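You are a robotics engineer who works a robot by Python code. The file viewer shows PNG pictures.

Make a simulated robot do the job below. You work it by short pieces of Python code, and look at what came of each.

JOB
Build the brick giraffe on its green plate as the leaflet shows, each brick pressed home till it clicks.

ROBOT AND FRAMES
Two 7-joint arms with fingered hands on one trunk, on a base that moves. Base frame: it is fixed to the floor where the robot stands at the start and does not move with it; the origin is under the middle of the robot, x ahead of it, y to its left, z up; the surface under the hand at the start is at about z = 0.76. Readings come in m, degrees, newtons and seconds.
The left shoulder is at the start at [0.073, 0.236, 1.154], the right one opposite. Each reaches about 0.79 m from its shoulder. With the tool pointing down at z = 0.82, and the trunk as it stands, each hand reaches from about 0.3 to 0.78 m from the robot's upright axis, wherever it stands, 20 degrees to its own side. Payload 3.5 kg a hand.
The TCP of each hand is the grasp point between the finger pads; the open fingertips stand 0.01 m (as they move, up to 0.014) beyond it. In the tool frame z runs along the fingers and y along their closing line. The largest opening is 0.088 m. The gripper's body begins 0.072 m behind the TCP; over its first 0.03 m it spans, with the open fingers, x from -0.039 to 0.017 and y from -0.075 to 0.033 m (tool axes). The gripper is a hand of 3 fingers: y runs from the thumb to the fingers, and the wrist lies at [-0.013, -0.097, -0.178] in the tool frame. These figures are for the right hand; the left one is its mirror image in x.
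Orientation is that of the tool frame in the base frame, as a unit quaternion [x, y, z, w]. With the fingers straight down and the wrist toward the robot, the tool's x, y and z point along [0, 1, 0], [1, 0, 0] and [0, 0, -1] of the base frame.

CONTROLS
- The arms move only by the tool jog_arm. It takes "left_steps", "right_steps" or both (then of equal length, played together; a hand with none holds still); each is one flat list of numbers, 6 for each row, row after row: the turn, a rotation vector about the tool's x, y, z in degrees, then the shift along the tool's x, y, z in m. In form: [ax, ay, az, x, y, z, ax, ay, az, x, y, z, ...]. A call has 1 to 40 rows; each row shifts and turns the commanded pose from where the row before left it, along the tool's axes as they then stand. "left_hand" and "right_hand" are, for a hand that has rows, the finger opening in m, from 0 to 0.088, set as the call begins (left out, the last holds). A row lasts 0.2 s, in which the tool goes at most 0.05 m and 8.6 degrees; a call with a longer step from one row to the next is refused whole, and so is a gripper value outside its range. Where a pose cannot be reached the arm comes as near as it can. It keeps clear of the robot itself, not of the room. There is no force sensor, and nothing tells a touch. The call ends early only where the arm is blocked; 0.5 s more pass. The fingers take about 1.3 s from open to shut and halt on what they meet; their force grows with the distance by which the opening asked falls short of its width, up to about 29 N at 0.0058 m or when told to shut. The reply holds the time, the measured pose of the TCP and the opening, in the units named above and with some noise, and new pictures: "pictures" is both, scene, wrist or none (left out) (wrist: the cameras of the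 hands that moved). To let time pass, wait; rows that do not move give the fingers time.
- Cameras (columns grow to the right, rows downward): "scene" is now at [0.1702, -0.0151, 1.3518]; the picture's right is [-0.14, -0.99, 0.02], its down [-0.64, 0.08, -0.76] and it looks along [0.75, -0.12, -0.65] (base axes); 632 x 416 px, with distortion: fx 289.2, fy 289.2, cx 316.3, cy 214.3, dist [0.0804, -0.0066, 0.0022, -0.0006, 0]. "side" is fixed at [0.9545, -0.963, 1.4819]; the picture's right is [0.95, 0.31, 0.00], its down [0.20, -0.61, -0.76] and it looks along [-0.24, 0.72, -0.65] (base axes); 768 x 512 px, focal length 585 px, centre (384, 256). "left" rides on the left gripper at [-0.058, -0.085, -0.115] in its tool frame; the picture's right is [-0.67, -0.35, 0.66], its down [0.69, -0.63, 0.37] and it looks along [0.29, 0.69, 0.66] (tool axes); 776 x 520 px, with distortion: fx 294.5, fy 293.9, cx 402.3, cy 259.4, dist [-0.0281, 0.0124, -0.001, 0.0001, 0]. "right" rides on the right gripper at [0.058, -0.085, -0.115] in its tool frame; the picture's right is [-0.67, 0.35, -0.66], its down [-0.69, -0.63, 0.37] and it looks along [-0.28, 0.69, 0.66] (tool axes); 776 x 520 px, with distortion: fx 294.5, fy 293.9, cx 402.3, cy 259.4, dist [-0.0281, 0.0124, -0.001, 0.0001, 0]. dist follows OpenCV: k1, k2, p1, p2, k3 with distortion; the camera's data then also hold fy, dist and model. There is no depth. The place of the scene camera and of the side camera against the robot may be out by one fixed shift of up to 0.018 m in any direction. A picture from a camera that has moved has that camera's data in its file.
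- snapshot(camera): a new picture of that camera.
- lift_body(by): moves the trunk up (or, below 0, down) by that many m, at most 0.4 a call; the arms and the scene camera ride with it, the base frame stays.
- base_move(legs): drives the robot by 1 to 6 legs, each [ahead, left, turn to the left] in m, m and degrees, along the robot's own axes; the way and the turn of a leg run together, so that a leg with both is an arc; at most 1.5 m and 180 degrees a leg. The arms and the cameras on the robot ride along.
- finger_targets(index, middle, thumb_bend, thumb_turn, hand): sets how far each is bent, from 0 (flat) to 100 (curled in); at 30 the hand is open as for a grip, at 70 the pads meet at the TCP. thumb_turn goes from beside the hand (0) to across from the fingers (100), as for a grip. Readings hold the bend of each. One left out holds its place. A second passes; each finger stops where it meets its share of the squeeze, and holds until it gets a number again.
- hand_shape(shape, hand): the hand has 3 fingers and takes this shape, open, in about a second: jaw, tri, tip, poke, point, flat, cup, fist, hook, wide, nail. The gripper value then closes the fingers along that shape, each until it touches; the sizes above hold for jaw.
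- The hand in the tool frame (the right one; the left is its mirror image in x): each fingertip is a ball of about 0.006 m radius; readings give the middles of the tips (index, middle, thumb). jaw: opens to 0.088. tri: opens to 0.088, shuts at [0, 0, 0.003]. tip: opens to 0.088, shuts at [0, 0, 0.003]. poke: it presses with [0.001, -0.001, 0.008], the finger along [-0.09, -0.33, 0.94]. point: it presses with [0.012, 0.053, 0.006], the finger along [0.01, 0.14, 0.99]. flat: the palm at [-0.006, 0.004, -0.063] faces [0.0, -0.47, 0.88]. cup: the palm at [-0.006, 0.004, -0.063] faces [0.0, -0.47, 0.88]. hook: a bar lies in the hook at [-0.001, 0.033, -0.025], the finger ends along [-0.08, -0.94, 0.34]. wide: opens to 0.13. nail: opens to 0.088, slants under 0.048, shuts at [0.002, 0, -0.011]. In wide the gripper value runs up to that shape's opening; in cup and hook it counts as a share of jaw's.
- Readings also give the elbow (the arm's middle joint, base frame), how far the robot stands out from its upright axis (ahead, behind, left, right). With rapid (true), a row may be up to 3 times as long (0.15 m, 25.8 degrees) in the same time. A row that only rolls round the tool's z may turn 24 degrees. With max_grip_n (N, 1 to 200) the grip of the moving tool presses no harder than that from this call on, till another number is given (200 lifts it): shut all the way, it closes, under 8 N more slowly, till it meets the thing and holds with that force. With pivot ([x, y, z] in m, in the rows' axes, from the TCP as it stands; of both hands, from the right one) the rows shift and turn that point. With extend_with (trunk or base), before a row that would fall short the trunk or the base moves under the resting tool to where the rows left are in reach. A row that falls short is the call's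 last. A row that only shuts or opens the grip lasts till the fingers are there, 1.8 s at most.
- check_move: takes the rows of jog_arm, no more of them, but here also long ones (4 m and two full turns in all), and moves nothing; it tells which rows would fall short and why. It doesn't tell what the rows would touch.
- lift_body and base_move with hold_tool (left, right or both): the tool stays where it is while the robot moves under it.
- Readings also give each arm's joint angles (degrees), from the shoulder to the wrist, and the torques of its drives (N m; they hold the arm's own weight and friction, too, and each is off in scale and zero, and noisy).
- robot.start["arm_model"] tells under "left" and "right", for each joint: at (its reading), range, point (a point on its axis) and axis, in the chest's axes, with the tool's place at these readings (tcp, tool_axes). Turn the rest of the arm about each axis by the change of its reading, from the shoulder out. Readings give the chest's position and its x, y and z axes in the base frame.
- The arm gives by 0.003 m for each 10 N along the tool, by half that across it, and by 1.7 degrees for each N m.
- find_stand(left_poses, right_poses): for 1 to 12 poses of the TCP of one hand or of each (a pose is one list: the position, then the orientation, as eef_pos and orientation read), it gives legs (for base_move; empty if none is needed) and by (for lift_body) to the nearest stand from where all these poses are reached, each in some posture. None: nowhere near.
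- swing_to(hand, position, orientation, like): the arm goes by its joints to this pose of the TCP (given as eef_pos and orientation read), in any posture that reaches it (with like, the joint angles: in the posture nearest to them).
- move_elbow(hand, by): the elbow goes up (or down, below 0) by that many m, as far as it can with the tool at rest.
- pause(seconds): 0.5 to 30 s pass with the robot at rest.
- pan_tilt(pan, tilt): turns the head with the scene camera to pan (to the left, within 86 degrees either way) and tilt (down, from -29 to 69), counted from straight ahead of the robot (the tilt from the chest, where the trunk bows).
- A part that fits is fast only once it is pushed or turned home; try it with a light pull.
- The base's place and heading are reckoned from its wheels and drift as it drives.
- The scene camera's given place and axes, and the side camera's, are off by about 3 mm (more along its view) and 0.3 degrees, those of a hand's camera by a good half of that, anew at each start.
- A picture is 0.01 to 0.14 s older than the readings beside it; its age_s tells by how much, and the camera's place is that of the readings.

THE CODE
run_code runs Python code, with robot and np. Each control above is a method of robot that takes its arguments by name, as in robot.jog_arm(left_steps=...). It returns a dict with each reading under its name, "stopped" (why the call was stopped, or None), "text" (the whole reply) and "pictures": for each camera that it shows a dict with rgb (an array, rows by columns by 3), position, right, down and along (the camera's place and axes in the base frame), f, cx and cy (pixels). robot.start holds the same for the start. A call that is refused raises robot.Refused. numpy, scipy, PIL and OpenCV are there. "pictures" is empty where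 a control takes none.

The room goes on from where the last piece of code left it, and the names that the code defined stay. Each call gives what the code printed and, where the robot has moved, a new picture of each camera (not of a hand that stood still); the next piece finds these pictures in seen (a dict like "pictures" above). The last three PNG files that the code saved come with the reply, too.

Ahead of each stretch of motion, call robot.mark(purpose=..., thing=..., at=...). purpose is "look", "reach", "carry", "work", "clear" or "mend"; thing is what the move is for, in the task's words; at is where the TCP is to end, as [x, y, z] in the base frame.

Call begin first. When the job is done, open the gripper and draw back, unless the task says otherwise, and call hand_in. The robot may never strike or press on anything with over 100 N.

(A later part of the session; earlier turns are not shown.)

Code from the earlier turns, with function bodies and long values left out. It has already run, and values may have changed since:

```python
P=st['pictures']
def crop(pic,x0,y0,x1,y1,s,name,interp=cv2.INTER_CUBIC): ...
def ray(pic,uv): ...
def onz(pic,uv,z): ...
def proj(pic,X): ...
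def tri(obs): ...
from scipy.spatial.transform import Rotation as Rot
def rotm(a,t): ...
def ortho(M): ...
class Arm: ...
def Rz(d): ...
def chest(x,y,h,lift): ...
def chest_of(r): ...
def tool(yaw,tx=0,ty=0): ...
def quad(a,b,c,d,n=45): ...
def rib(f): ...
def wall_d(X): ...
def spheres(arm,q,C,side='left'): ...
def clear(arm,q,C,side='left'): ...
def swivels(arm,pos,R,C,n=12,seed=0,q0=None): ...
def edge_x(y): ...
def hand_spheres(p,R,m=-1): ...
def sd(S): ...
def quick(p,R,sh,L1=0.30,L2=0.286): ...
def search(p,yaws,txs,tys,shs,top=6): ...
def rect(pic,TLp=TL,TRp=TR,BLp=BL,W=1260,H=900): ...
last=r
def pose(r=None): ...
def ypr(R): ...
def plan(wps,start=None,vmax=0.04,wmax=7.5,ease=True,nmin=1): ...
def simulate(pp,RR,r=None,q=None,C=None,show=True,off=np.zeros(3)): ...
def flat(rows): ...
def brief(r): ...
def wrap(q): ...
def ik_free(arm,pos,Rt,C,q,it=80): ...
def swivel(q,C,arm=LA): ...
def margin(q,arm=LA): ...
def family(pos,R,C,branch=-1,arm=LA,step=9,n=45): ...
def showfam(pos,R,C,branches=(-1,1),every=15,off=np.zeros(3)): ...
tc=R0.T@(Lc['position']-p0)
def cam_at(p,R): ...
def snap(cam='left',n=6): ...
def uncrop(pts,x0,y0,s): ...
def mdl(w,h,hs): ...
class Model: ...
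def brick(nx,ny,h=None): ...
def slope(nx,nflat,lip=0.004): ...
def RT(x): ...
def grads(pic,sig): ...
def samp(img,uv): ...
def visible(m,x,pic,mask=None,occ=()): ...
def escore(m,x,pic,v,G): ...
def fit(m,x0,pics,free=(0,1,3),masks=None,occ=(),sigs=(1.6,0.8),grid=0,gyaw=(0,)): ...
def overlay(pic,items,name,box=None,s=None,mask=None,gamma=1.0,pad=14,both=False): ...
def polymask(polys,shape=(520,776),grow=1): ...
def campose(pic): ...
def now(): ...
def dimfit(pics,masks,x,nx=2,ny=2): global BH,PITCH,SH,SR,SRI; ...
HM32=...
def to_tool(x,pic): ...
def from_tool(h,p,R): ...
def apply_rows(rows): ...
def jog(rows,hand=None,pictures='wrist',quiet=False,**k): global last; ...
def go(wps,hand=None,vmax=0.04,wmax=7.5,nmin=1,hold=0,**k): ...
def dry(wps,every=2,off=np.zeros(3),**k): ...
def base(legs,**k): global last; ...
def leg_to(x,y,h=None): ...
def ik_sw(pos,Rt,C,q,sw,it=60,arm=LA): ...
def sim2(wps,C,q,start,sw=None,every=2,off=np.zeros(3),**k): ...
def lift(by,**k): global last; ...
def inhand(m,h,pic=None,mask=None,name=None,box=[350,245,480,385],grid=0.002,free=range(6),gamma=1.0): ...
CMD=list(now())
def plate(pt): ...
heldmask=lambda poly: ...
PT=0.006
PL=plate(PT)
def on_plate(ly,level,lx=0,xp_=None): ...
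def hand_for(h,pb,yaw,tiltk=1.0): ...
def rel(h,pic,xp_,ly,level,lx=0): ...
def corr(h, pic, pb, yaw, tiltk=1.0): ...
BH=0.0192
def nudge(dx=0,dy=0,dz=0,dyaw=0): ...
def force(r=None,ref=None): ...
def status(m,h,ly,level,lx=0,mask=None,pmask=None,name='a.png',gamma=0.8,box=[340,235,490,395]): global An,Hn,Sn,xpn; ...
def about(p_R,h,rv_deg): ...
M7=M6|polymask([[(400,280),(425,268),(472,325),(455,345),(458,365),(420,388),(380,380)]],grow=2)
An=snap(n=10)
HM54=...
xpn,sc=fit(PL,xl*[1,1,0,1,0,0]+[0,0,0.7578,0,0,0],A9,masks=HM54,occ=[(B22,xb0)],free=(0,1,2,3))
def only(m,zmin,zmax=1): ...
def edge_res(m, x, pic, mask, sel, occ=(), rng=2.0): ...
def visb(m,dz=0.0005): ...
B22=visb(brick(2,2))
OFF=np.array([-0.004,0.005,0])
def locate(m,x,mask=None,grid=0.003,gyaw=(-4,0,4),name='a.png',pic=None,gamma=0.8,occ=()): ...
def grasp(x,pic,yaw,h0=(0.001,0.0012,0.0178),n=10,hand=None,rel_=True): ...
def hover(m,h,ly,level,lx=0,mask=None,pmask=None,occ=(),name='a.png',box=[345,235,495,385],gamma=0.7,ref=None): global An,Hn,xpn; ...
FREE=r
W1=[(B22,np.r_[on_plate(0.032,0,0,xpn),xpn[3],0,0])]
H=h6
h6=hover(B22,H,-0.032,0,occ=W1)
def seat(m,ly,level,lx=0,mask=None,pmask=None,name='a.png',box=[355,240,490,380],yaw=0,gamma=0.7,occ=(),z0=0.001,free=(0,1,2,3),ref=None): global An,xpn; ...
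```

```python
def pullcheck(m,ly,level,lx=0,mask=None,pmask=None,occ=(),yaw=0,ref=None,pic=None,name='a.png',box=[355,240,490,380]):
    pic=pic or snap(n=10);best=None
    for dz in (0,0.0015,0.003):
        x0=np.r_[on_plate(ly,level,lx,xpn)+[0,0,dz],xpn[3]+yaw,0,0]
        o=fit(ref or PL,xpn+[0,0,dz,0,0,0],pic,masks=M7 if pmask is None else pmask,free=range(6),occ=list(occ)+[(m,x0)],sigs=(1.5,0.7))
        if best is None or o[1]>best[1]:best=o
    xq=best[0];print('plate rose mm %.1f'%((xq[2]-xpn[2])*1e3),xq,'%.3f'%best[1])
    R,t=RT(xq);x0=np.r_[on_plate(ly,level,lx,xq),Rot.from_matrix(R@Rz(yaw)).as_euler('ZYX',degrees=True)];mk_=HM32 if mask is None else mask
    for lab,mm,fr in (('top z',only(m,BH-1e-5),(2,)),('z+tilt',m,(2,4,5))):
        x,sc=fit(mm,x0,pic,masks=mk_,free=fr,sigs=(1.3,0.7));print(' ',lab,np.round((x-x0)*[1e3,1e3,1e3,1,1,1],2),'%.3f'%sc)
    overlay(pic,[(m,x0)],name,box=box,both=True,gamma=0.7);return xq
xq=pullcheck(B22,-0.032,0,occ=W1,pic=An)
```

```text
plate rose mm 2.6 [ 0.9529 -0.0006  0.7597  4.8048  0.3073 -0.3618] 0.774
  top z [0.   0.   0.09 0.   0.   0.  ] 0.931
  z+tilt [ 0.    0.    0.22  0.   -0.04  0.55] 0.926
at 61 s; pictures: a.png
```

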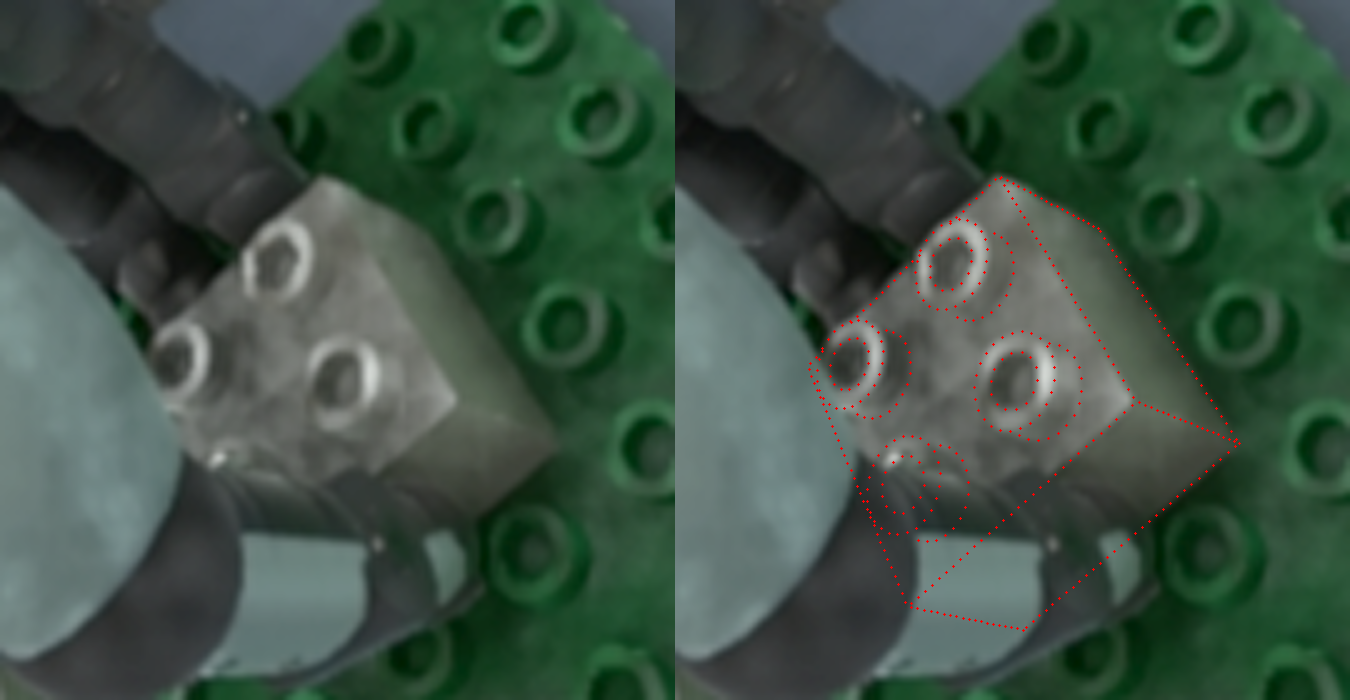

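```python
def release(dz,wps,thing,nxt,hand=0.054,up=0.022):
    robot.mark(purpose="clear",thing=thing,at=list(CMD[0]+[0,0,up]))
    rows1,_,_=plan([nudge(0,0,-dz)],start=tuple(CMD))
    r=jog(rows1,quiet=True,pictures='none')
    robot.mark(purpose="reach",thing=nxt,at=list(map(float,wps[-1][0])))
    rows2,_,_=plan([(CMD[0]+[0,0,up],CMD[1])]+wps,start=tuple(CMD),vmax=0.035)
    return jog(np.vstack([np.zeros((2,6)),rows2]),hand=hand)
xpn=np.r_[xq[:2],0.7578,xq[3],0,0]
r=release(2.6,[([0.925,0.04,0.825],tool(-15)),([0.891,0.133,0.805],tool(-39))],"white 2x2 brick","yellow 2x2 brick")
xa,xb_,Ap=locate(B22,[0.8918,0.1325,0.7582,51])
```

```text
cam-pose [ 0.957  -0.0355  0.7823] [ 3.9   0.24 -0.38] | err mm [ 1.3 -1.8  1.4] deg [-0.02  0.06 -0.04] sw 72
t 64.7 stop None p [0.8917 0.1314 0.8052] ypr [-39.07   0.15  -0.05] w 0.0544 
 q [-44.4, 83.8, -11.5, 80.0, 0.4, -7.0, 117.4] elb [0.6919, 0.3107, 1.2095] 
 tq [-0.74, 8.78, 2.53, -2.12, 0.14, -0.11, 0.17] tips [[-0.0053, 0.0331, 0.0022], [0.0094, 0.0328, 0.0037], [-0.0001, -0.0339, 0.0032]] 
 base [0.1661, 0.2016, -84.0] chest [0.1653, 0.2132, 1.2278]
 cam-pose [0.8932 0.132  0.8058] [-38.99  -0.1    0.03] | err mm [ 2.2 -1.   0.8] deg [-0.04 -0.1   0.01] sw 40
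z fixed [ 0.8917  0.1289  0.7582 51.1767] 0.828
z free  [ 0.8929  0.1287  0.7566 51.1789] 0.856
at 65 s; pictures: scene, left, side, a.png
```

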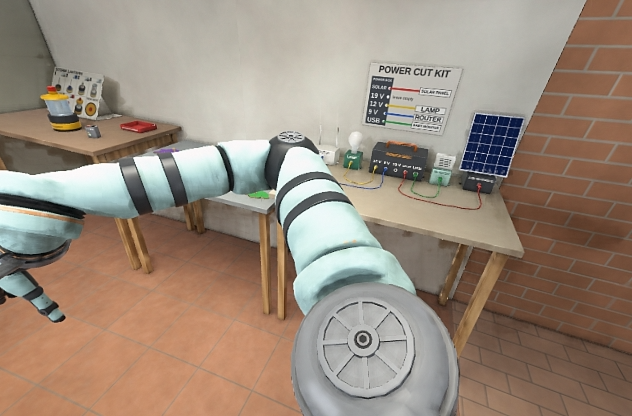

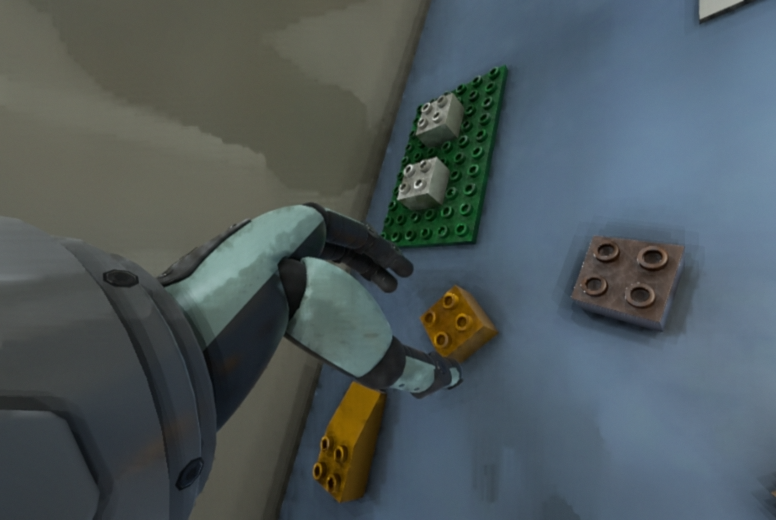

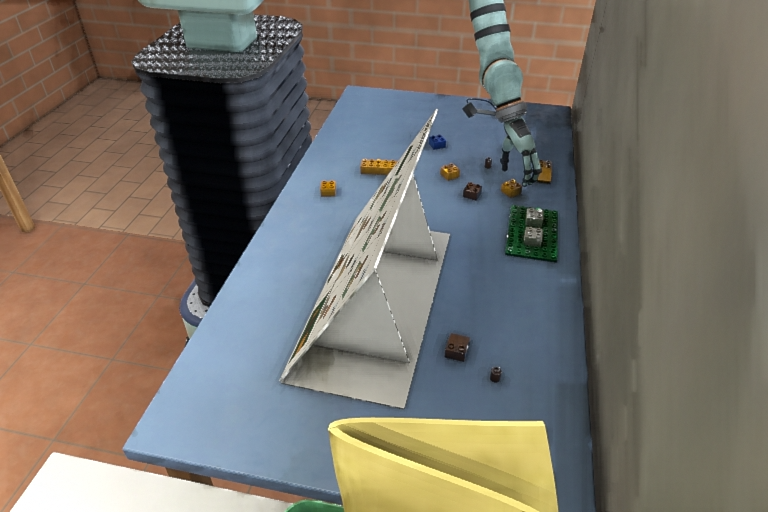

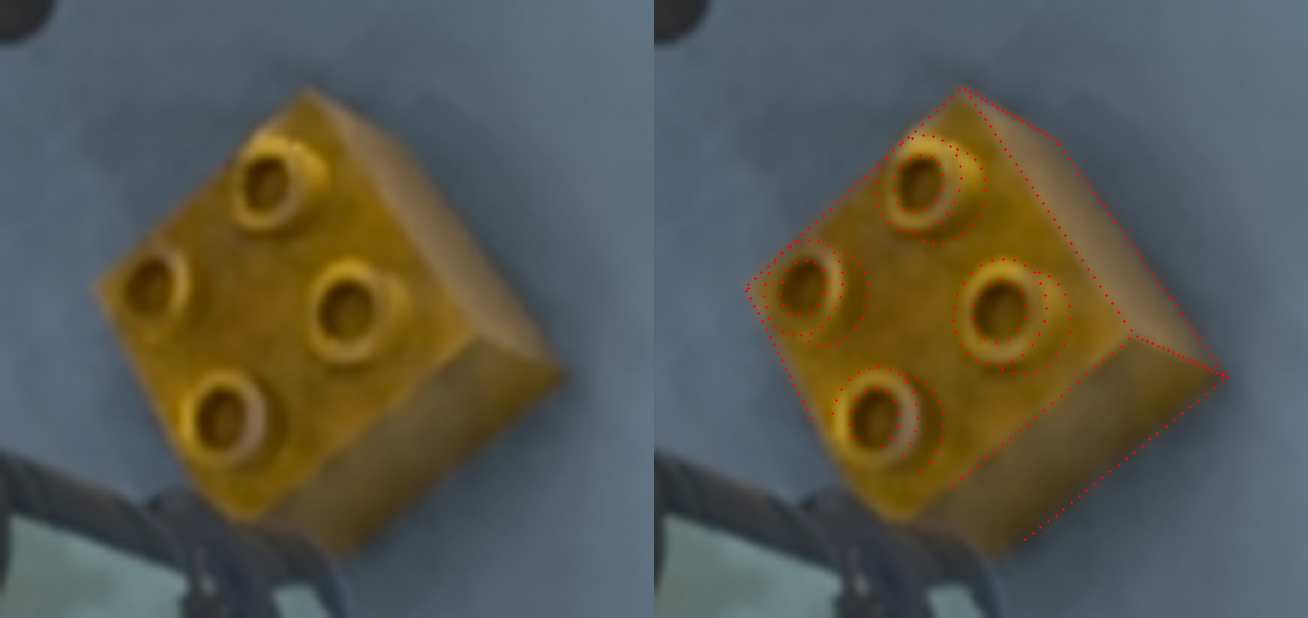

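```python
def build_ref(items):
    m=Model();m.add(PL)
    for mm,ly,lev,yaw,lx in items:m.add(mm,(lx,ly,PT+lev*BH),yaw,w=1.5)
    return m
BUILT=[(B22,0.032,0,0,0),(B22,-0.032,0,0,0)]
REF=build_ref(BUILT)
xq,sc=fit(REF,xpn,Ap,masks=HM54,free=(0,1,2,3),sigs=(1.8,1,0.7));print(xq,sc)
g=onz(Ap,(625,275),0.778);xbr,sc=fit(B22,[g[0],g[1],xq[2],0],Ap,grid=0.003,gyaw=np.arange(-45,45,6));print('brown',xbr,sc,fit(B22,xbr,Ap,free=(0,1,2,3)))
Cn=chest_of(last);qn=np.array(last['left_joint angles'])
for z in (0.805,0.79,0.773):
    for sw in (40,55,70):
        q,e=ik_sw(np.array([0.892,0.129,z]),tool(-39),Cn,qn+[0,0,0,0,30,-15,-30],sw);print(z,sw,np.round(q),round(e,4))
simulate([np.array([0.892,0.13,z]) for z in (0.80,0.79,0.78,0.773)],[tool(-39)]*4)
```

```text
[ 0.9546 -0.0033  0.7589  4.7759  0.      0.    ] 0.9082349039452835
brown [ 0.8133  0.0922  0.7589 -8.3972  0.      0.    ] 0.6532893744115097 (array([ 0.8136,  0.0914,  0.7566, -8.6203,  0.    ,  0.    ]), np.float64(0.6836623821906723))
0.805 40 [-43.  84. -12.  80.   5.  -7. 113.] 0.0
0.805 55 [-45.  75.   1.  79.  54. -13.  55.] 0.0
0.805 70 [-43.  65.  11.  80.  66. -23.  37.] 0.0
0.79 40 [-38.  83. -17.  77.  -2.  -7. 119.] 0.0
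0.79 55 [-41.  74.  -3.  77.  52. -12.  55.] 0.0
0.79 70 [-41.  65.   9.  77.  65. -21.  35.] 0.0
0.773 40 [-34.  81. -22.  74. -11.  -7. 128.] 0.0
0.773 55 [-37.  72.  -7.  74.  51. -10.  55.] 0.0
0.773 70 [-38.  64.   5.  74.  65. -19.  33.] 0.0
[0.892 0.13  0.8  ] [-42.  84. -14.  79.   1.  -7. 117.] e0.0000 elb [0.69 0.31 1.21] clr [0.194 0.088]
[0.892 0.13  0.79 ] [-39.  82. -16.  77.   0.  -7. 116.] e0.0000 elb [0.69 0.31 1.2 ] clr [0.194 0.088]
[0.892 0.13  0.78 ] [-36.  81. -18.  75.  -0.  -7. 116.] e0.0000 elb [0.69 0.31 1.19] clr [0.191 0.088]
[0.892 0.13  0.773] [-35.  80. -20.  74.  -1.  -6. 115.] e0.0000 elb [0.69 0.31 1.18] clr [0.19  0.088]
at 65 s; pictures: none, as the robot has not moved
```

```python
xpn=xq.copy();xpn[2]=0.758
xg=xa*0.7+xb_*0.3
robot.mark(purpose="reach",thing="yellow 2x2 brick",at=list(xg[:3]+[0,0,0.016]))
r=grasp(xg,Ap,xg[3]-90,h0=(0.001,0.0012,0.016))
def after_grasp(m,xg,mask=None,gamma=0.8):
    Ag=snap(n=10);mk_=HM32 if mask is None else mask
    xa2,xb2,_=locate(m,xg,mask=mk_,pic=Ag,grid=0.002,gamma=gamma)
    t=np.array(last['left_fingertips']);ym=((t[0,1]+t[1,1])/2+t[2,1])/2+0.00245
    ha,hb=to_tool(xa2,Ag),to_tool(xb2,Ag);print('zfix',np.round(ha[0]*1e3,2),'zfree',np.round(hb[0]*1e3,2),'finger y %.2f'%(ym*1e3))
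    return ha,hb,Ag
ha,hb,Ag=after_grasp(B22,xg)
print(fit(REF,xpn,Ag,masks=HM32,free=(0,1,2,3),sigs=(1.8,1,0.7)))
```

```text
cam-pose [0.8903 0.1276 0.7732] [-38.99  -0.09  -0.12] | err mm [ 0.9 -1.7 -0.1] deg [-0.15  0.01 -0.17] sw 42
t 67.5 stop None p [0.8883 0.1276 0.7719] ypr [-39.07   0.15  -0.05] w 0.0255 
 q [-35.5, 79.5, -18.5, 75.2, 0.1, -7.0, 114.5] elb [0.6874, 0.3094, 1.1822] 
 tq [-0.26, 10.42, 2.39, -2.18, 0.05, -0.05, 0.16] tips [[-0.0047, 0.0169, 0.0033], [0.0102, 0.0171, 0.0034], [0.0001, -0.0229, 0.0028]] 
 base [0.1661, 0.2016, -84.0] chest [0.1653, 0.2133, 1.2278]
 cam-pose [0.8902 0.1278 0.7733] [-38.96  -0.09  -0.11] | err mm [ 0.8 -1.5  0. ] deg [-0.14 -0.   -0.13] sw 43
z fixed [ 0.891   0.1286  0.7577 52.225 ] 0.815
z free  [ 0.8921  0.1284  0.7566 52.0568] 0.842
zfix [ 1.17  0.08 15.62] zfree [ 1.67  1.   16.77] finger y -0.50
(array([ 0.9536, -0.0037,  0.7588,  4.7265,  0.    ,  0.    ]), np.float64(0.8511993735254383))
at 68 s; pictures: scene, left, side, a.png
```

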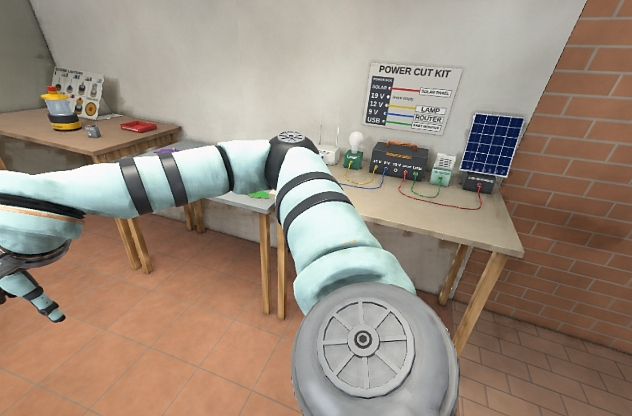

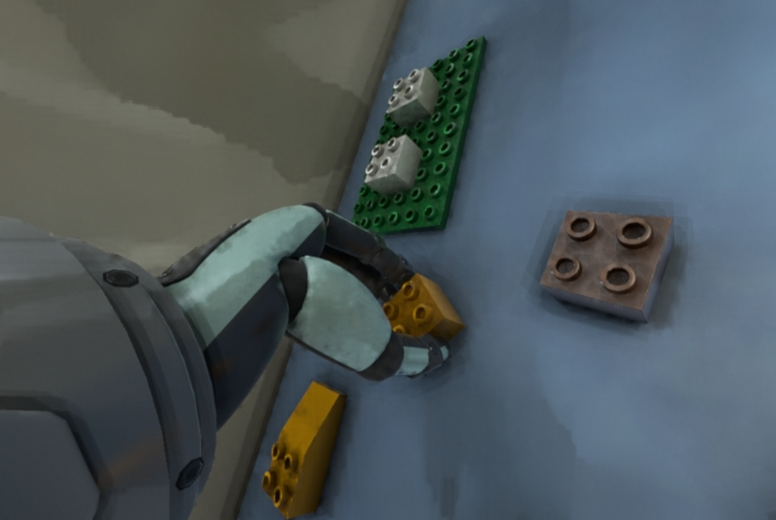

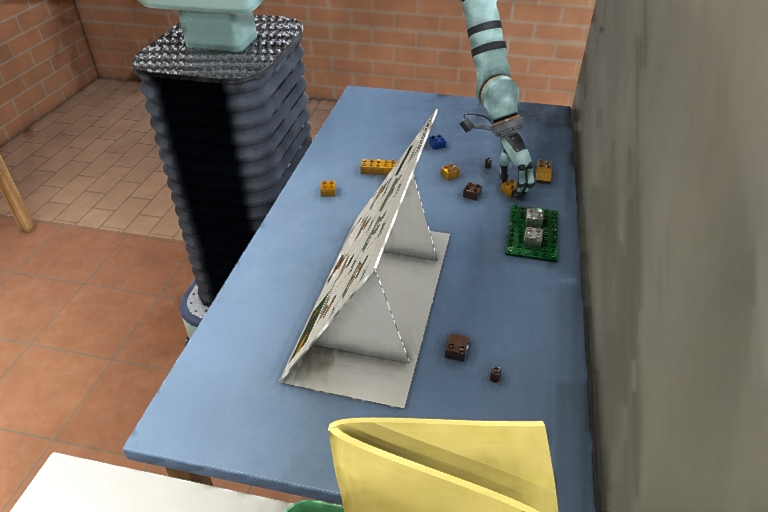

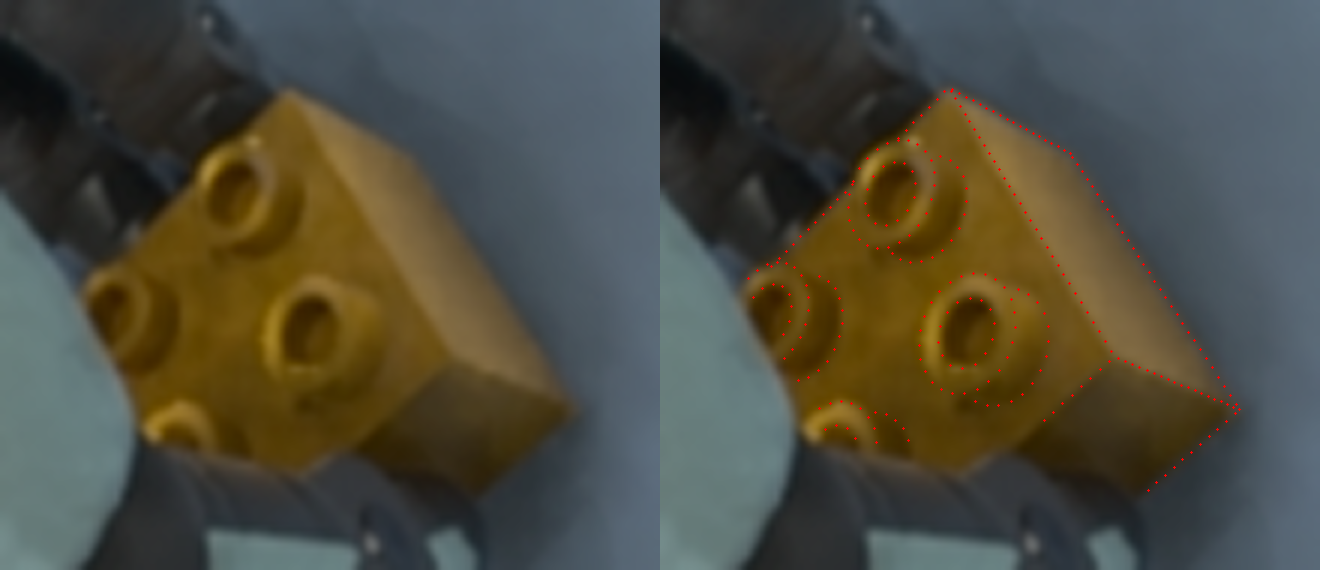

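```python
def at_depth(h,z):
    c=(h[0]-tc)/(h[0]-tc)[2];return (h[0]+c*(z-h[0][2]),h[1])
H=at_depth(ha,0.0152)
xp=np.array([0.9528,-0.0015,0.7578,4.75,0,0]);xpn=xp.copy()
pt_,Rt_=hand_for(H,on_plate(0.032,1)+[0,0,0.009],xp[3]+90,0);print(pt_,ypr(Rt_))
w=[([0.891,0.126,0.803],tool(-37)),([0.925,0.07,0.83],tool(-14)),(pt_+[-0.002,0.004,0.015],Rt_),(pt_,Rt_)]
qs=dry(w,off=OFF,every=2)
robot.mark(purpose="carry",thing="yellow 2x2 brick",at=list(pt_))
r=go(w);FREE=r
h6=hover(B22,H,0.032,1,ref=REF)
```

```text
[0.9504 0.0294 0.8072] [3.5688 0.     0.    ]
[0.889 0.129 0.773] [-35.  80. -19.  75.   0.  -7. 115.] e0.0000 elb [0.69 0.31 1.18] clr [0.19  0.094]
[0.896 0.118 0.814] [-40.  89. -18.  82.  11. -14. 123.] e0.0000 elb [0.7  0.29 1.23] clr [0.172 0.085]
[0.92  0.078 0.829] [-17.  96. -40.  80.  40. -24. 119.] e0.0000 elb [0.71 0.24 1.24] clr [0.126 0.061]
[0.941 0.046 0.827] [ -1.  91. -46.  72.  62. -39. 112.] e0.0000 elb [0.71 0.22 1.21] clr [0.113 0.041]
[0.95  0.029 0.807] [  6.  83. -46.  63.  65. -47. 111.] e0.0000 elb [0.71 0.2  1.17] clr [0.102 0.033]
8 ['every row is in reach', 'left fingertips at the last pose, as now bent (base frame): [[0.967, 0.024, 0.804], [0.966, 0.039, 0.804], [0.928, 0.027, 0.804]]']
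t 69.6 stop None p [0.9498 0.0276 0.8076] ypr [ 3.65  0.01 -0.16] w 0.0246 
 q [4.1, 83.5, -43.9, 64.1, 64.4, -47.0, 111.5] elb [0.7043, 0.2049, 1.1722] 
 tq [4.24, 14.25, 2.78, -2.17, -0.24, 0.04, 0.17] tips [[-0.0055, 0.0173, 0.0041], [0.0102, 0.0171, 0.0034], [0.0001, -0.0229, 0.0028]] 
 base [0.1661, 0.2016, -84.0] chest [0.166, 0.2123, 1.2266]
 cam-pose [0.9499 0.0302 0.8073] [ 3.59 -0.28 -0.26] | err mm [-0.5  0.8  0.1] deg [-0.24 -0.29  0.02] sw 54
plate [ 0.9529 -0.0001  0.7579  4.6995] 0.935
inhand [ 2.05  0.46 16.  ] rot [-1.81  1.91 -0.65] score 0.712
offset mm (plate axes) [0.15 0.46 8.28] yaw/tilt [90.71 -1.64 -0.91]
depth from grasp: inhand [ 1.67 -0.07 15.2 ] offset mm (plate axes) [-0.39  0.1   9.08] yaw/tilt [90.71 -1.64 -0.91]
finger mid + 2.45: -0.4
at 70 s; pictures: scene, left, side, a.png
```

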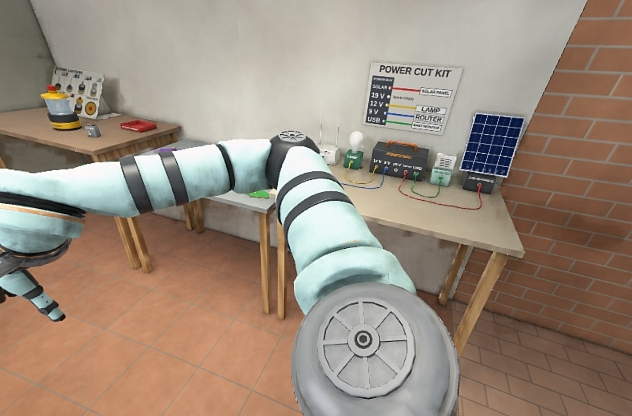

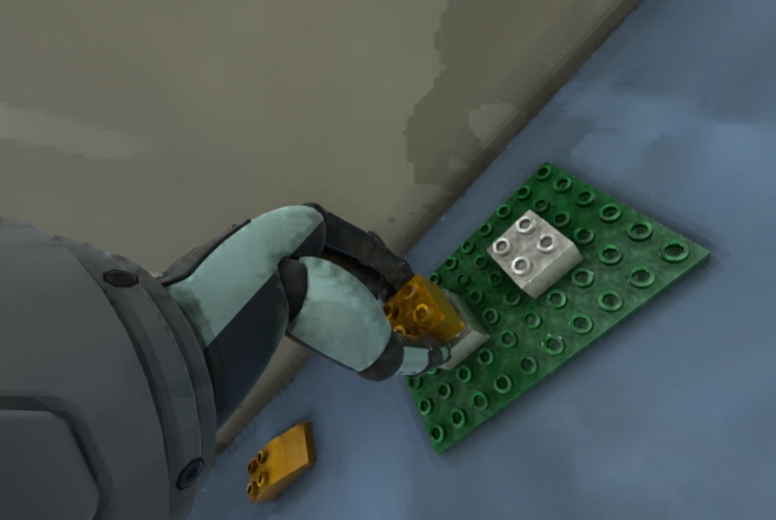

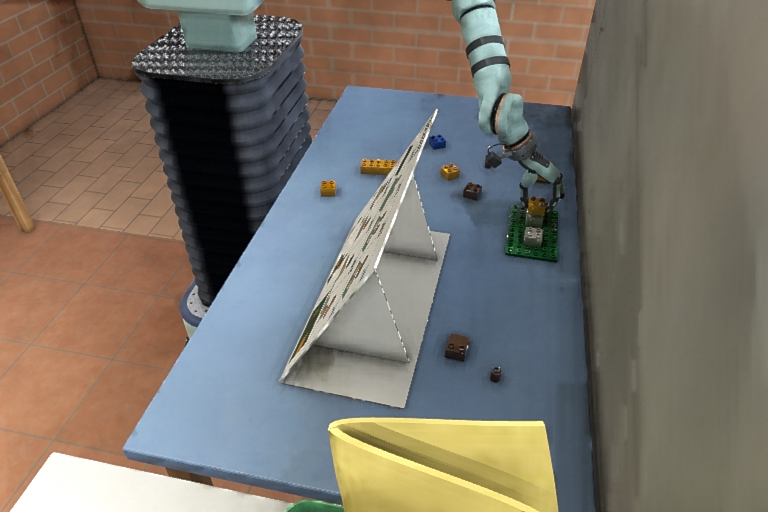

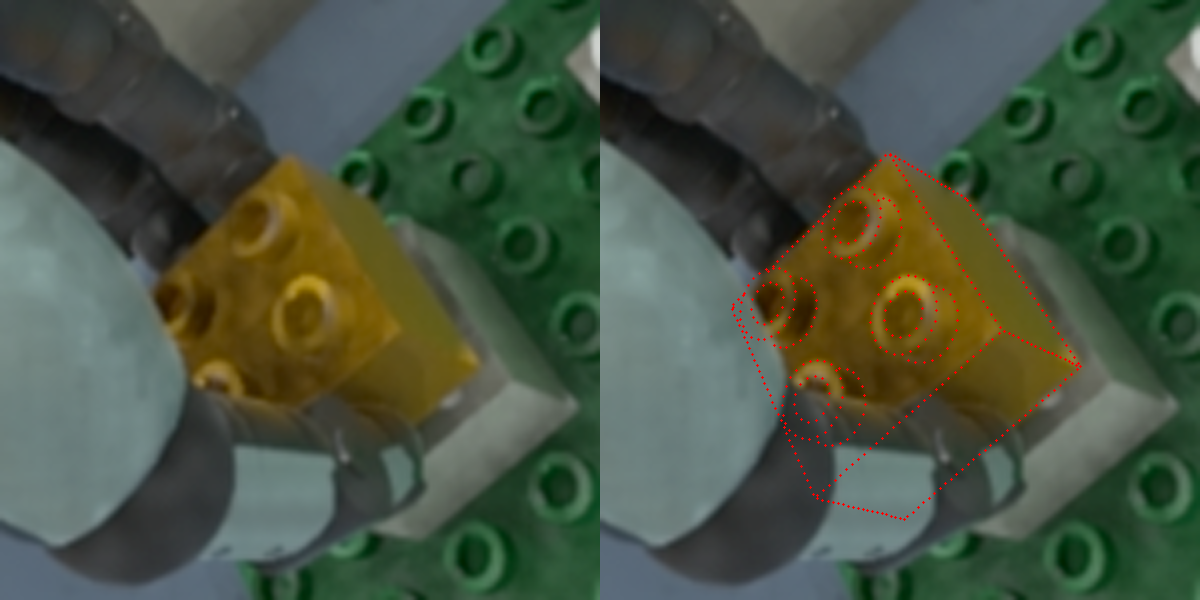

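```python
H=Hn
def enter(h,ly,level,yaw,thing,lx=0,ztop=0.0058,zend=-0.003,tiltk=0.6,n=16,bias=(0,0)):
    p1,R1=corr(h,An,on_plate(ly+bias[1]*1e-3,level,lx+bias[0]*1e-3,xpn)+[0,0,ztop],xpn[3]+yaw,tiltk);print('corr mm',(p1-CMD[0])*1e3,ypr(R1))
    p2=p1+[0,0,zend-ztop]
    robot.mark(purpose="work",thing=thing,at=list(p2))
    r1,_,_=plan([(p1,R1)],start=tuple(CMD),vmax=0.003,ease=False)
    r2,_,_=plan([(p2,R1)],start=(p1,R1),vmax=0.002,ease=False)
    r=jog(np.vstack([r1,r2]),hand=0,max_grip_n=n);print('force',force(ref=FREE));return r
r=enter(H,0.032,1,90,"yellow 2x2 brick")
h6=hover(B22,H,0.032,1,ref=REF)
```

```text
corr mm [ 0.5272  0.1778 -3.2595] [ 2.8608  0.6266 -0.8993]
t 71.4 stop None p [0.9505 0.0272 0.7994] ypr [ 2.75  0.43 -1.04] w 0.0237 
 q [4.5, 81.6, -43.9, 61.1, 64.4, -44.4, 108.4] elb [0.7058, 0.1986, 1.1609] 
 tq [3.37, 8.83, 0.93, -1.22, 0.37, 0.12, 0.08] tips [[-0.0042, 0.0164, 0.0033], [0.0095, 0.0166, 0.0033], [0.0009, -0.0219, 0.0021]] 
 base [0.1661, 0.2016, -84.0] chest [0.1647, 0.2143, 1.2276]
 cam-pose [0.9514 0.0288 0.8001] [ 2.71  0.25 -1.1 ] | err mm [ 0.5 -0.8  5. ] deg [-0.19 -0.39 -0.15] sw 55
force [-3.7167  2.678  12.9866]
plate [ 0.9533 -0.0019  0.7579  4.1936] 0.955
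inhand [ 2.5   1.62 16.03] rot [-0.89  1.34 -1.09] score 0.741
offset mm (plate axes) [2.02 0.96 0.97] yaw/tilt [89.41 -0.23 -0.83]
depth from grasp: inhand [ 2.11  1.07 15.2 ] offset mm (plate axes) [1.46 0.6  1.81] yaw/tilt [89.41 -0.23 -0.83]
finger mid + 2.45: -0.25
at 71 s; pictures: scene, left, side, a.png
```

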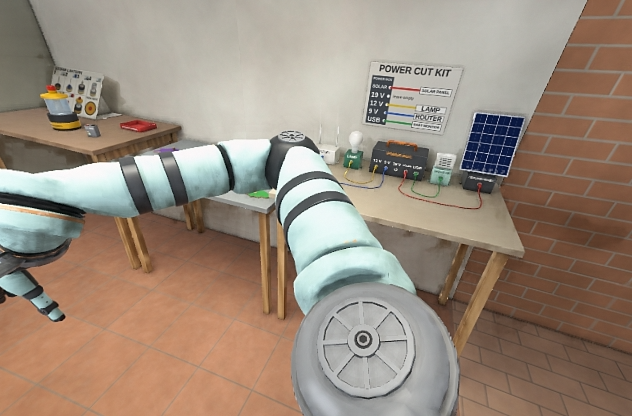

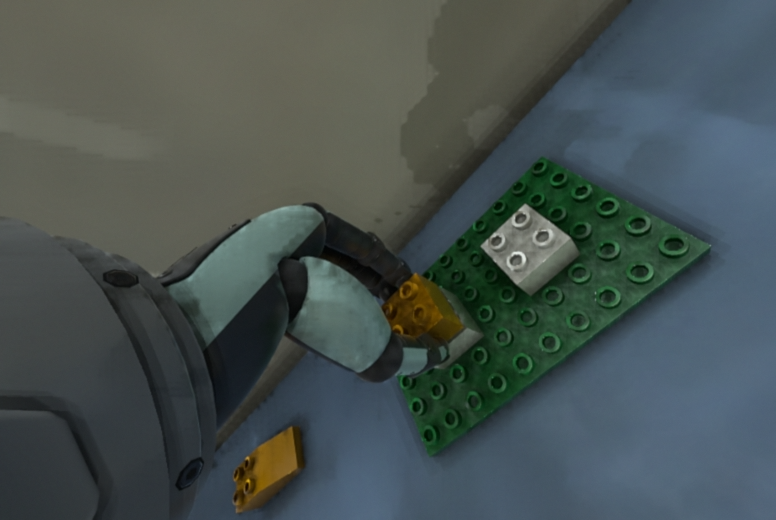

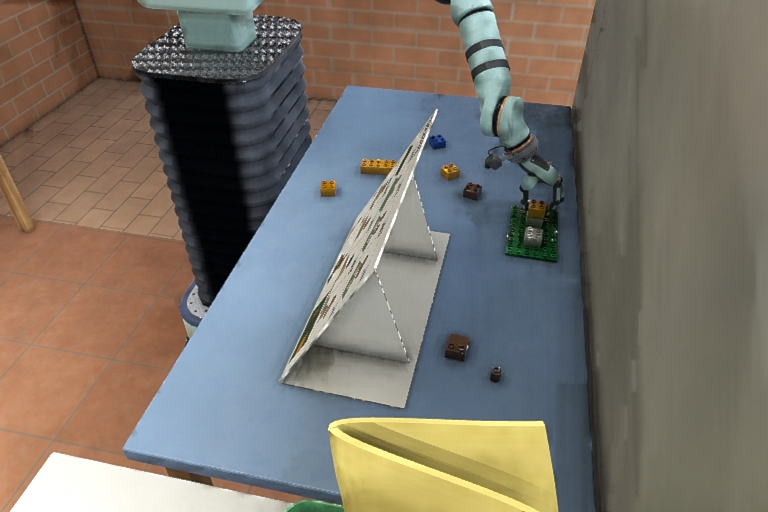

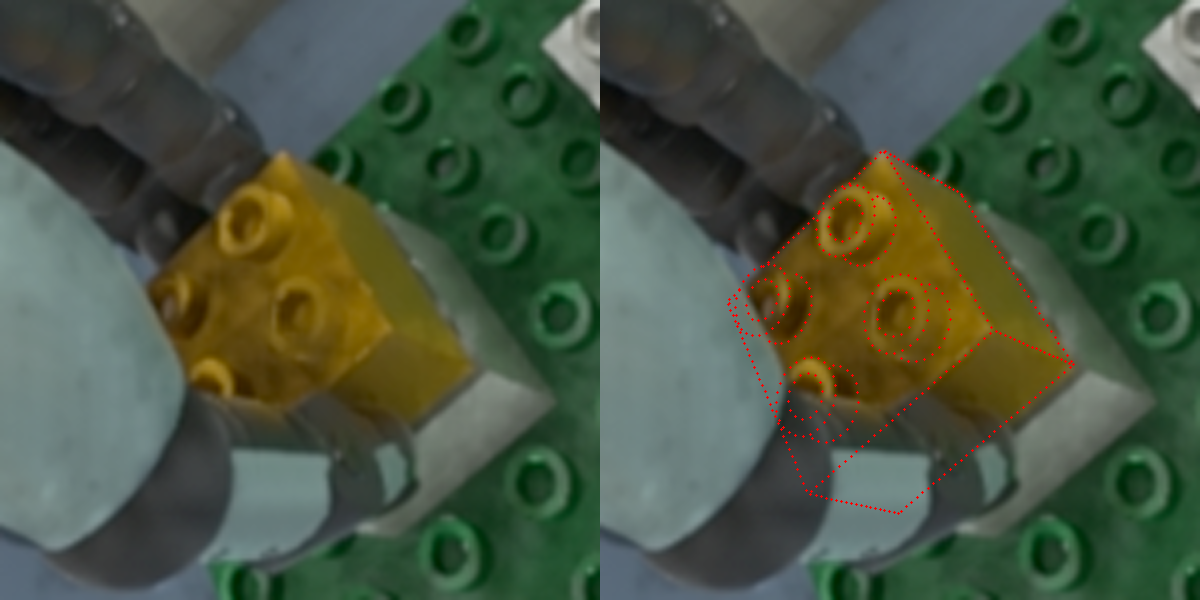

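```python
robot.mark(purpose="work",thing="yellow 2x2 brick",at=list(CMD[0]+[0,0,0.002]))
r=go([nudge(0,0,-10.5)],vmax=0.003,hand=0,max_grip_n=22)
print('force',force(ref=FREE))
x0=seat(B22,0.032,1,ref=REF)
```

```text
t 72.7 stop None p [0.9521 0.0282 0.7955] ypr [ 2.91  0.19 -1.13] w 0.0222 
 q [5.1, 80.3, -43.9, 59.4, 64.0, -43.9, 107.6] elb [0.7006, 0.1991, 1.1571] 
 tq [1.14, 2.35, -1.3, -0.03, 1.17, 0.3, -0.05] tips [[-0.0049, 0.0159, 0.0031], [0.0095, 0.0166, 0.0033], [-0.0003, -0.0213, 0.0028]] 
 base [0.1661, 0.2016, -84.0] chest [0.163, 0.2136, 1.2288]
 cam-pose [0.9512 0.0289 0.7965] [ 2.94  0.18 -1.14] | err mm [ 0.3 -0.7 11.8] deg [-0.22 -0.46  0.08] sw 55
force [-6.4195  4.0145 27.1809]
plate [ 0.9532 -0.0018  0.7582  4.2491  0.      0.    ] 0.961
  top z [ 0.    0.   -0.06  0.    0.    0.  ] 0.832
  z+tilt [ 0.    0.    0.16  0.   -0.36  0.25] 0.826
  free [ 1.27  0.78 -1.19 -0.37 -0.92  0.52] 0.839
  in hand if seated [ 1.55 -0.3  13.03]
at 73 s; pictures: scene, left, side, a.png
```

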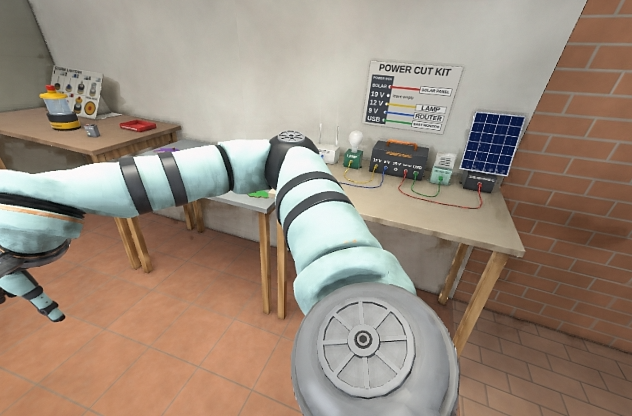

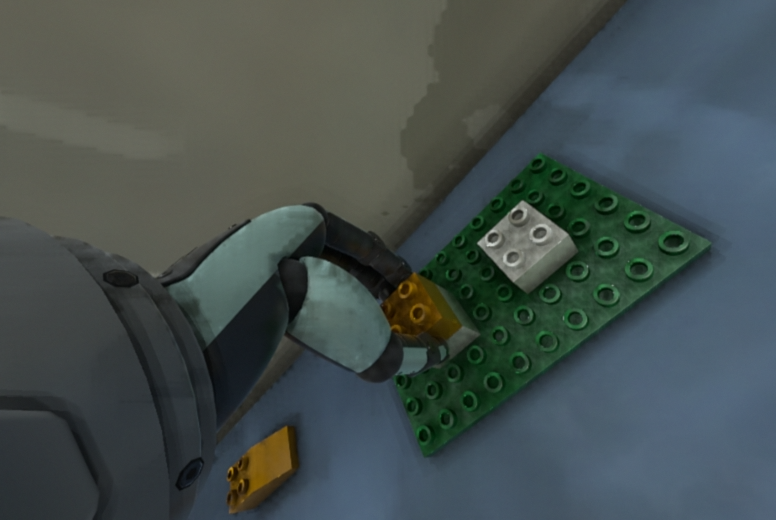

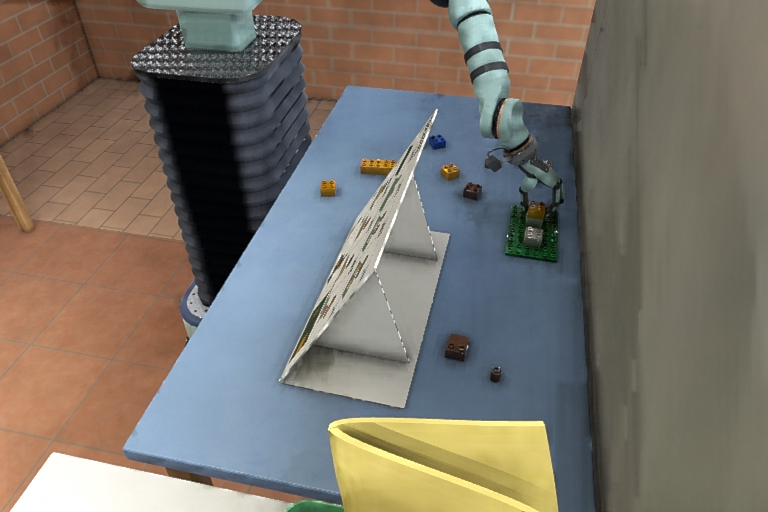

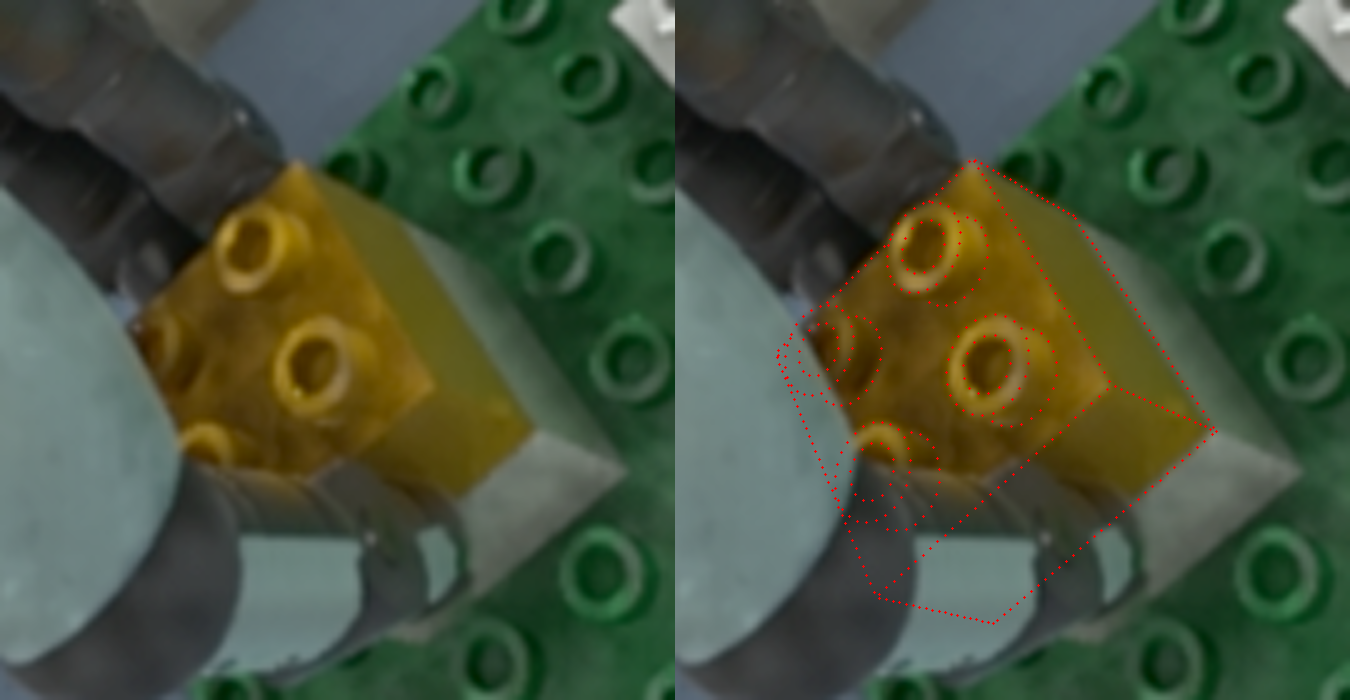

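```python
robot.mark(purpose="work",thing="yellow 2x2 brick",at=list(CMD[0]+[0,0,0.016]))
r=go([nudge(0,0,16)],vmax=0.008,hand=0,max_grip_n=12)
xq=pullcheck(B22,0.032,1,ref=REF)
B26=visb(brick(6,2))
PLf=P['left']
for nm,uv,m,ys in (('y2',(466,229),B22,np.arange(0,90,5)),('y1',(697,254),B22,np.arange(0,90,5)),('y6',(544,279),B26,np.arange(-30,30,4))):
    g=onz(PLf,uv,0.779);print(nm,fit(m,[g[0],g[1],0.7585,0],PLf,grid=0.004,gyaw=ys,sigs=(1.2,0.7)))
```

```text
t 73.9 stop None p [0.9505 0.0264 0.7999] ypr [ 2.75  0.76 -1.2 ] w 0.0235 
 q [4.1, 82.1, -43.5, 61.9, 64.7, -44.6, 108.6] elb [0.704, 0.2038, 1.1636] 
 tq [4.88, 14.47, 2.93, -2.32, -0.09, -0.01, 0.13] tips [[-0.006, 0.0161, 0.0027], [0.009, 0.0164, 0.0043], [-0.0003, -0.0213, 0.0028]] 
 base [0.166, 0.2015, -84.0] chest [0.1649, 0.2122, 1.2271]
 cam-pose [0.9513 0.0279 0.8009] [ 2.81  0.58 -1.07] | err mm [ 0.3 -1.7  0.2] deg [-0.17 -0.05 -0.05] sw 55
plate rose mm 2.1 [ 0.9518 -0.003   0.7603  3.4025  0.9571  0.7451] 0.961
  top z [ 0.    0.   -0.09  0.    0.    0.  ] 0.752
  z+tilt [ 0.    0.    0.29  0.   -0.93 -0.04] 0.773
y2 (array([ 0.748 ,  0.159 ,  0.7585, 45.6647,  0.    ,  0.    ]), np.float64(0.7145728950586224))
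y1 (array([ 0.5141,  0.0104,  0.7585, 20.1205,  0.    ,  0.    ]), np.float64(0.9268258143921463))
y6 (array([ 0.5971,  0.1293,  0.7585, 14.1751,  0.    ,  0.    ]), np.float64(0.844505252211868))
at 74 s; pictures: scene, right, left, side, a.png
```

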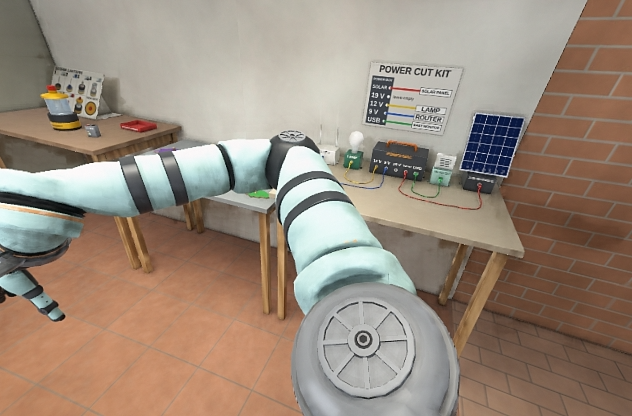

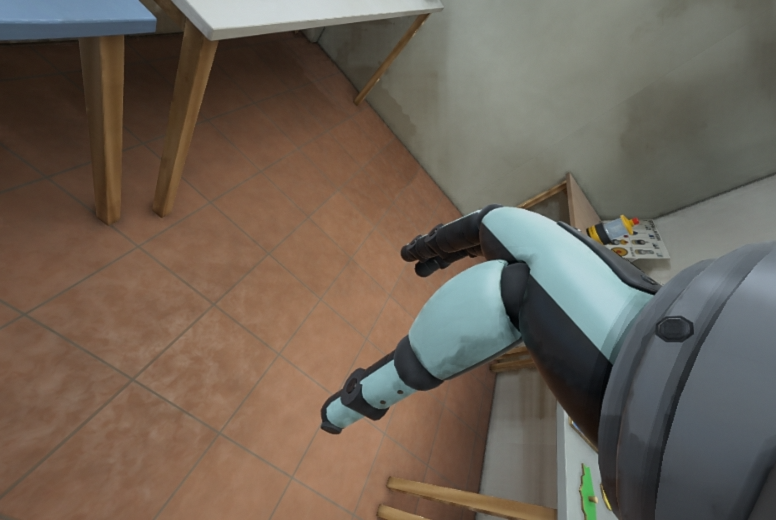

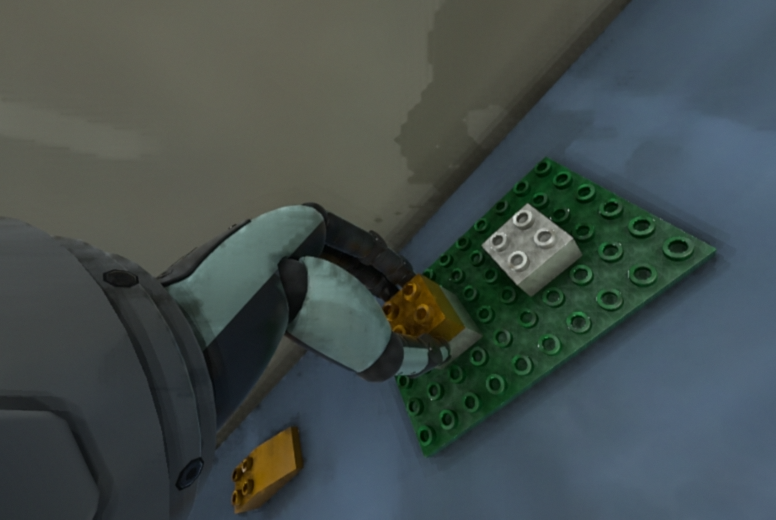

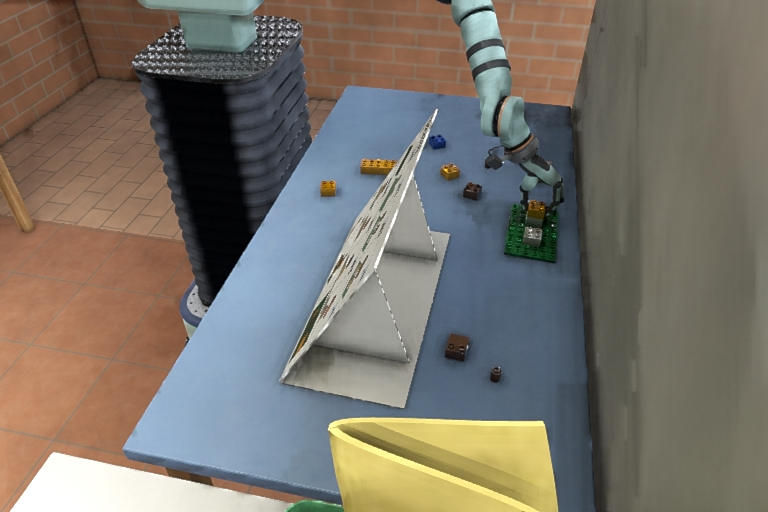

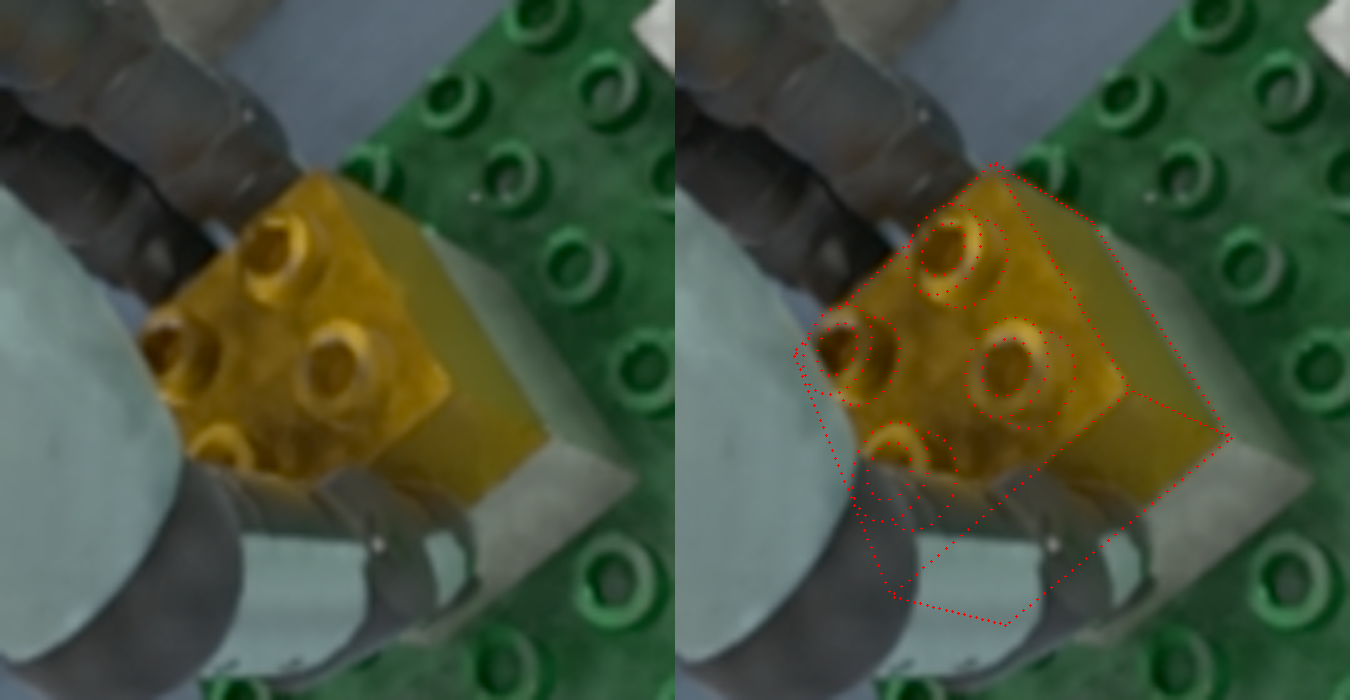

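```python
BUILT.append((B22,0.032,1,0,0));REF=build_ref(BUILT)
xpn=np.r_[xq[:2],0.758,xq[3],0,0]
w=[([0.90,0.06,0.835],tool(-8)),([0.80,0.13,0.825],tool(-33)),([0.749,0.155,0.805],tool(-44.3))]
qs=dry([(CMD[0]+[0,0,0.022],CMD[1])]+w,off=OFF)
```

```text
[0.951 0.03  0.801] [  4.  82. -44.  61.  65. -45. 108.] e0.0000 elb [0.7  0.2  1.16] clr [0.109 0.032]
[0.929 0.042 0.832] [ -4.  92. -43.  76.  61. -41. 115.] e0.0000 elb [0.71 0.22 1.21] clr [0.101 0.053]
[0.871 0.08  0.834] [-22. 101. -39.  94.  31. -34. 140.] e0.0000 elb [0.71 0.24 1.26] clr [0.101 0.109]
[0.818 0.119 0.828] [-40. 105. -33. 105.  -4. -36. 167.] e0.0000 elb [0.7  0.24 1.28] clr [0.152 0.161]
[0.76 0.15 0.81] [-54.  98. -24. 111. -23. -42. 169.] e0.0000 elb [0.7  0.28 1.27] clr [0.178 0.222]
[0.749 0.155 0.805] [-54.  97. -25. 111. -26. -42. 168.] e0.0000 elb [0.7  0.28 1.27] clr [0.18  0.233]
9 ['every row is in reach', 'left fingertips at the last pose, as now bent (base frame): [[0.756, 0.138, 0.801], [0.766, 0.149, 0.8], [0.733, 0.169, 0.802]]']
at 74 s; pictures: scene, side
```

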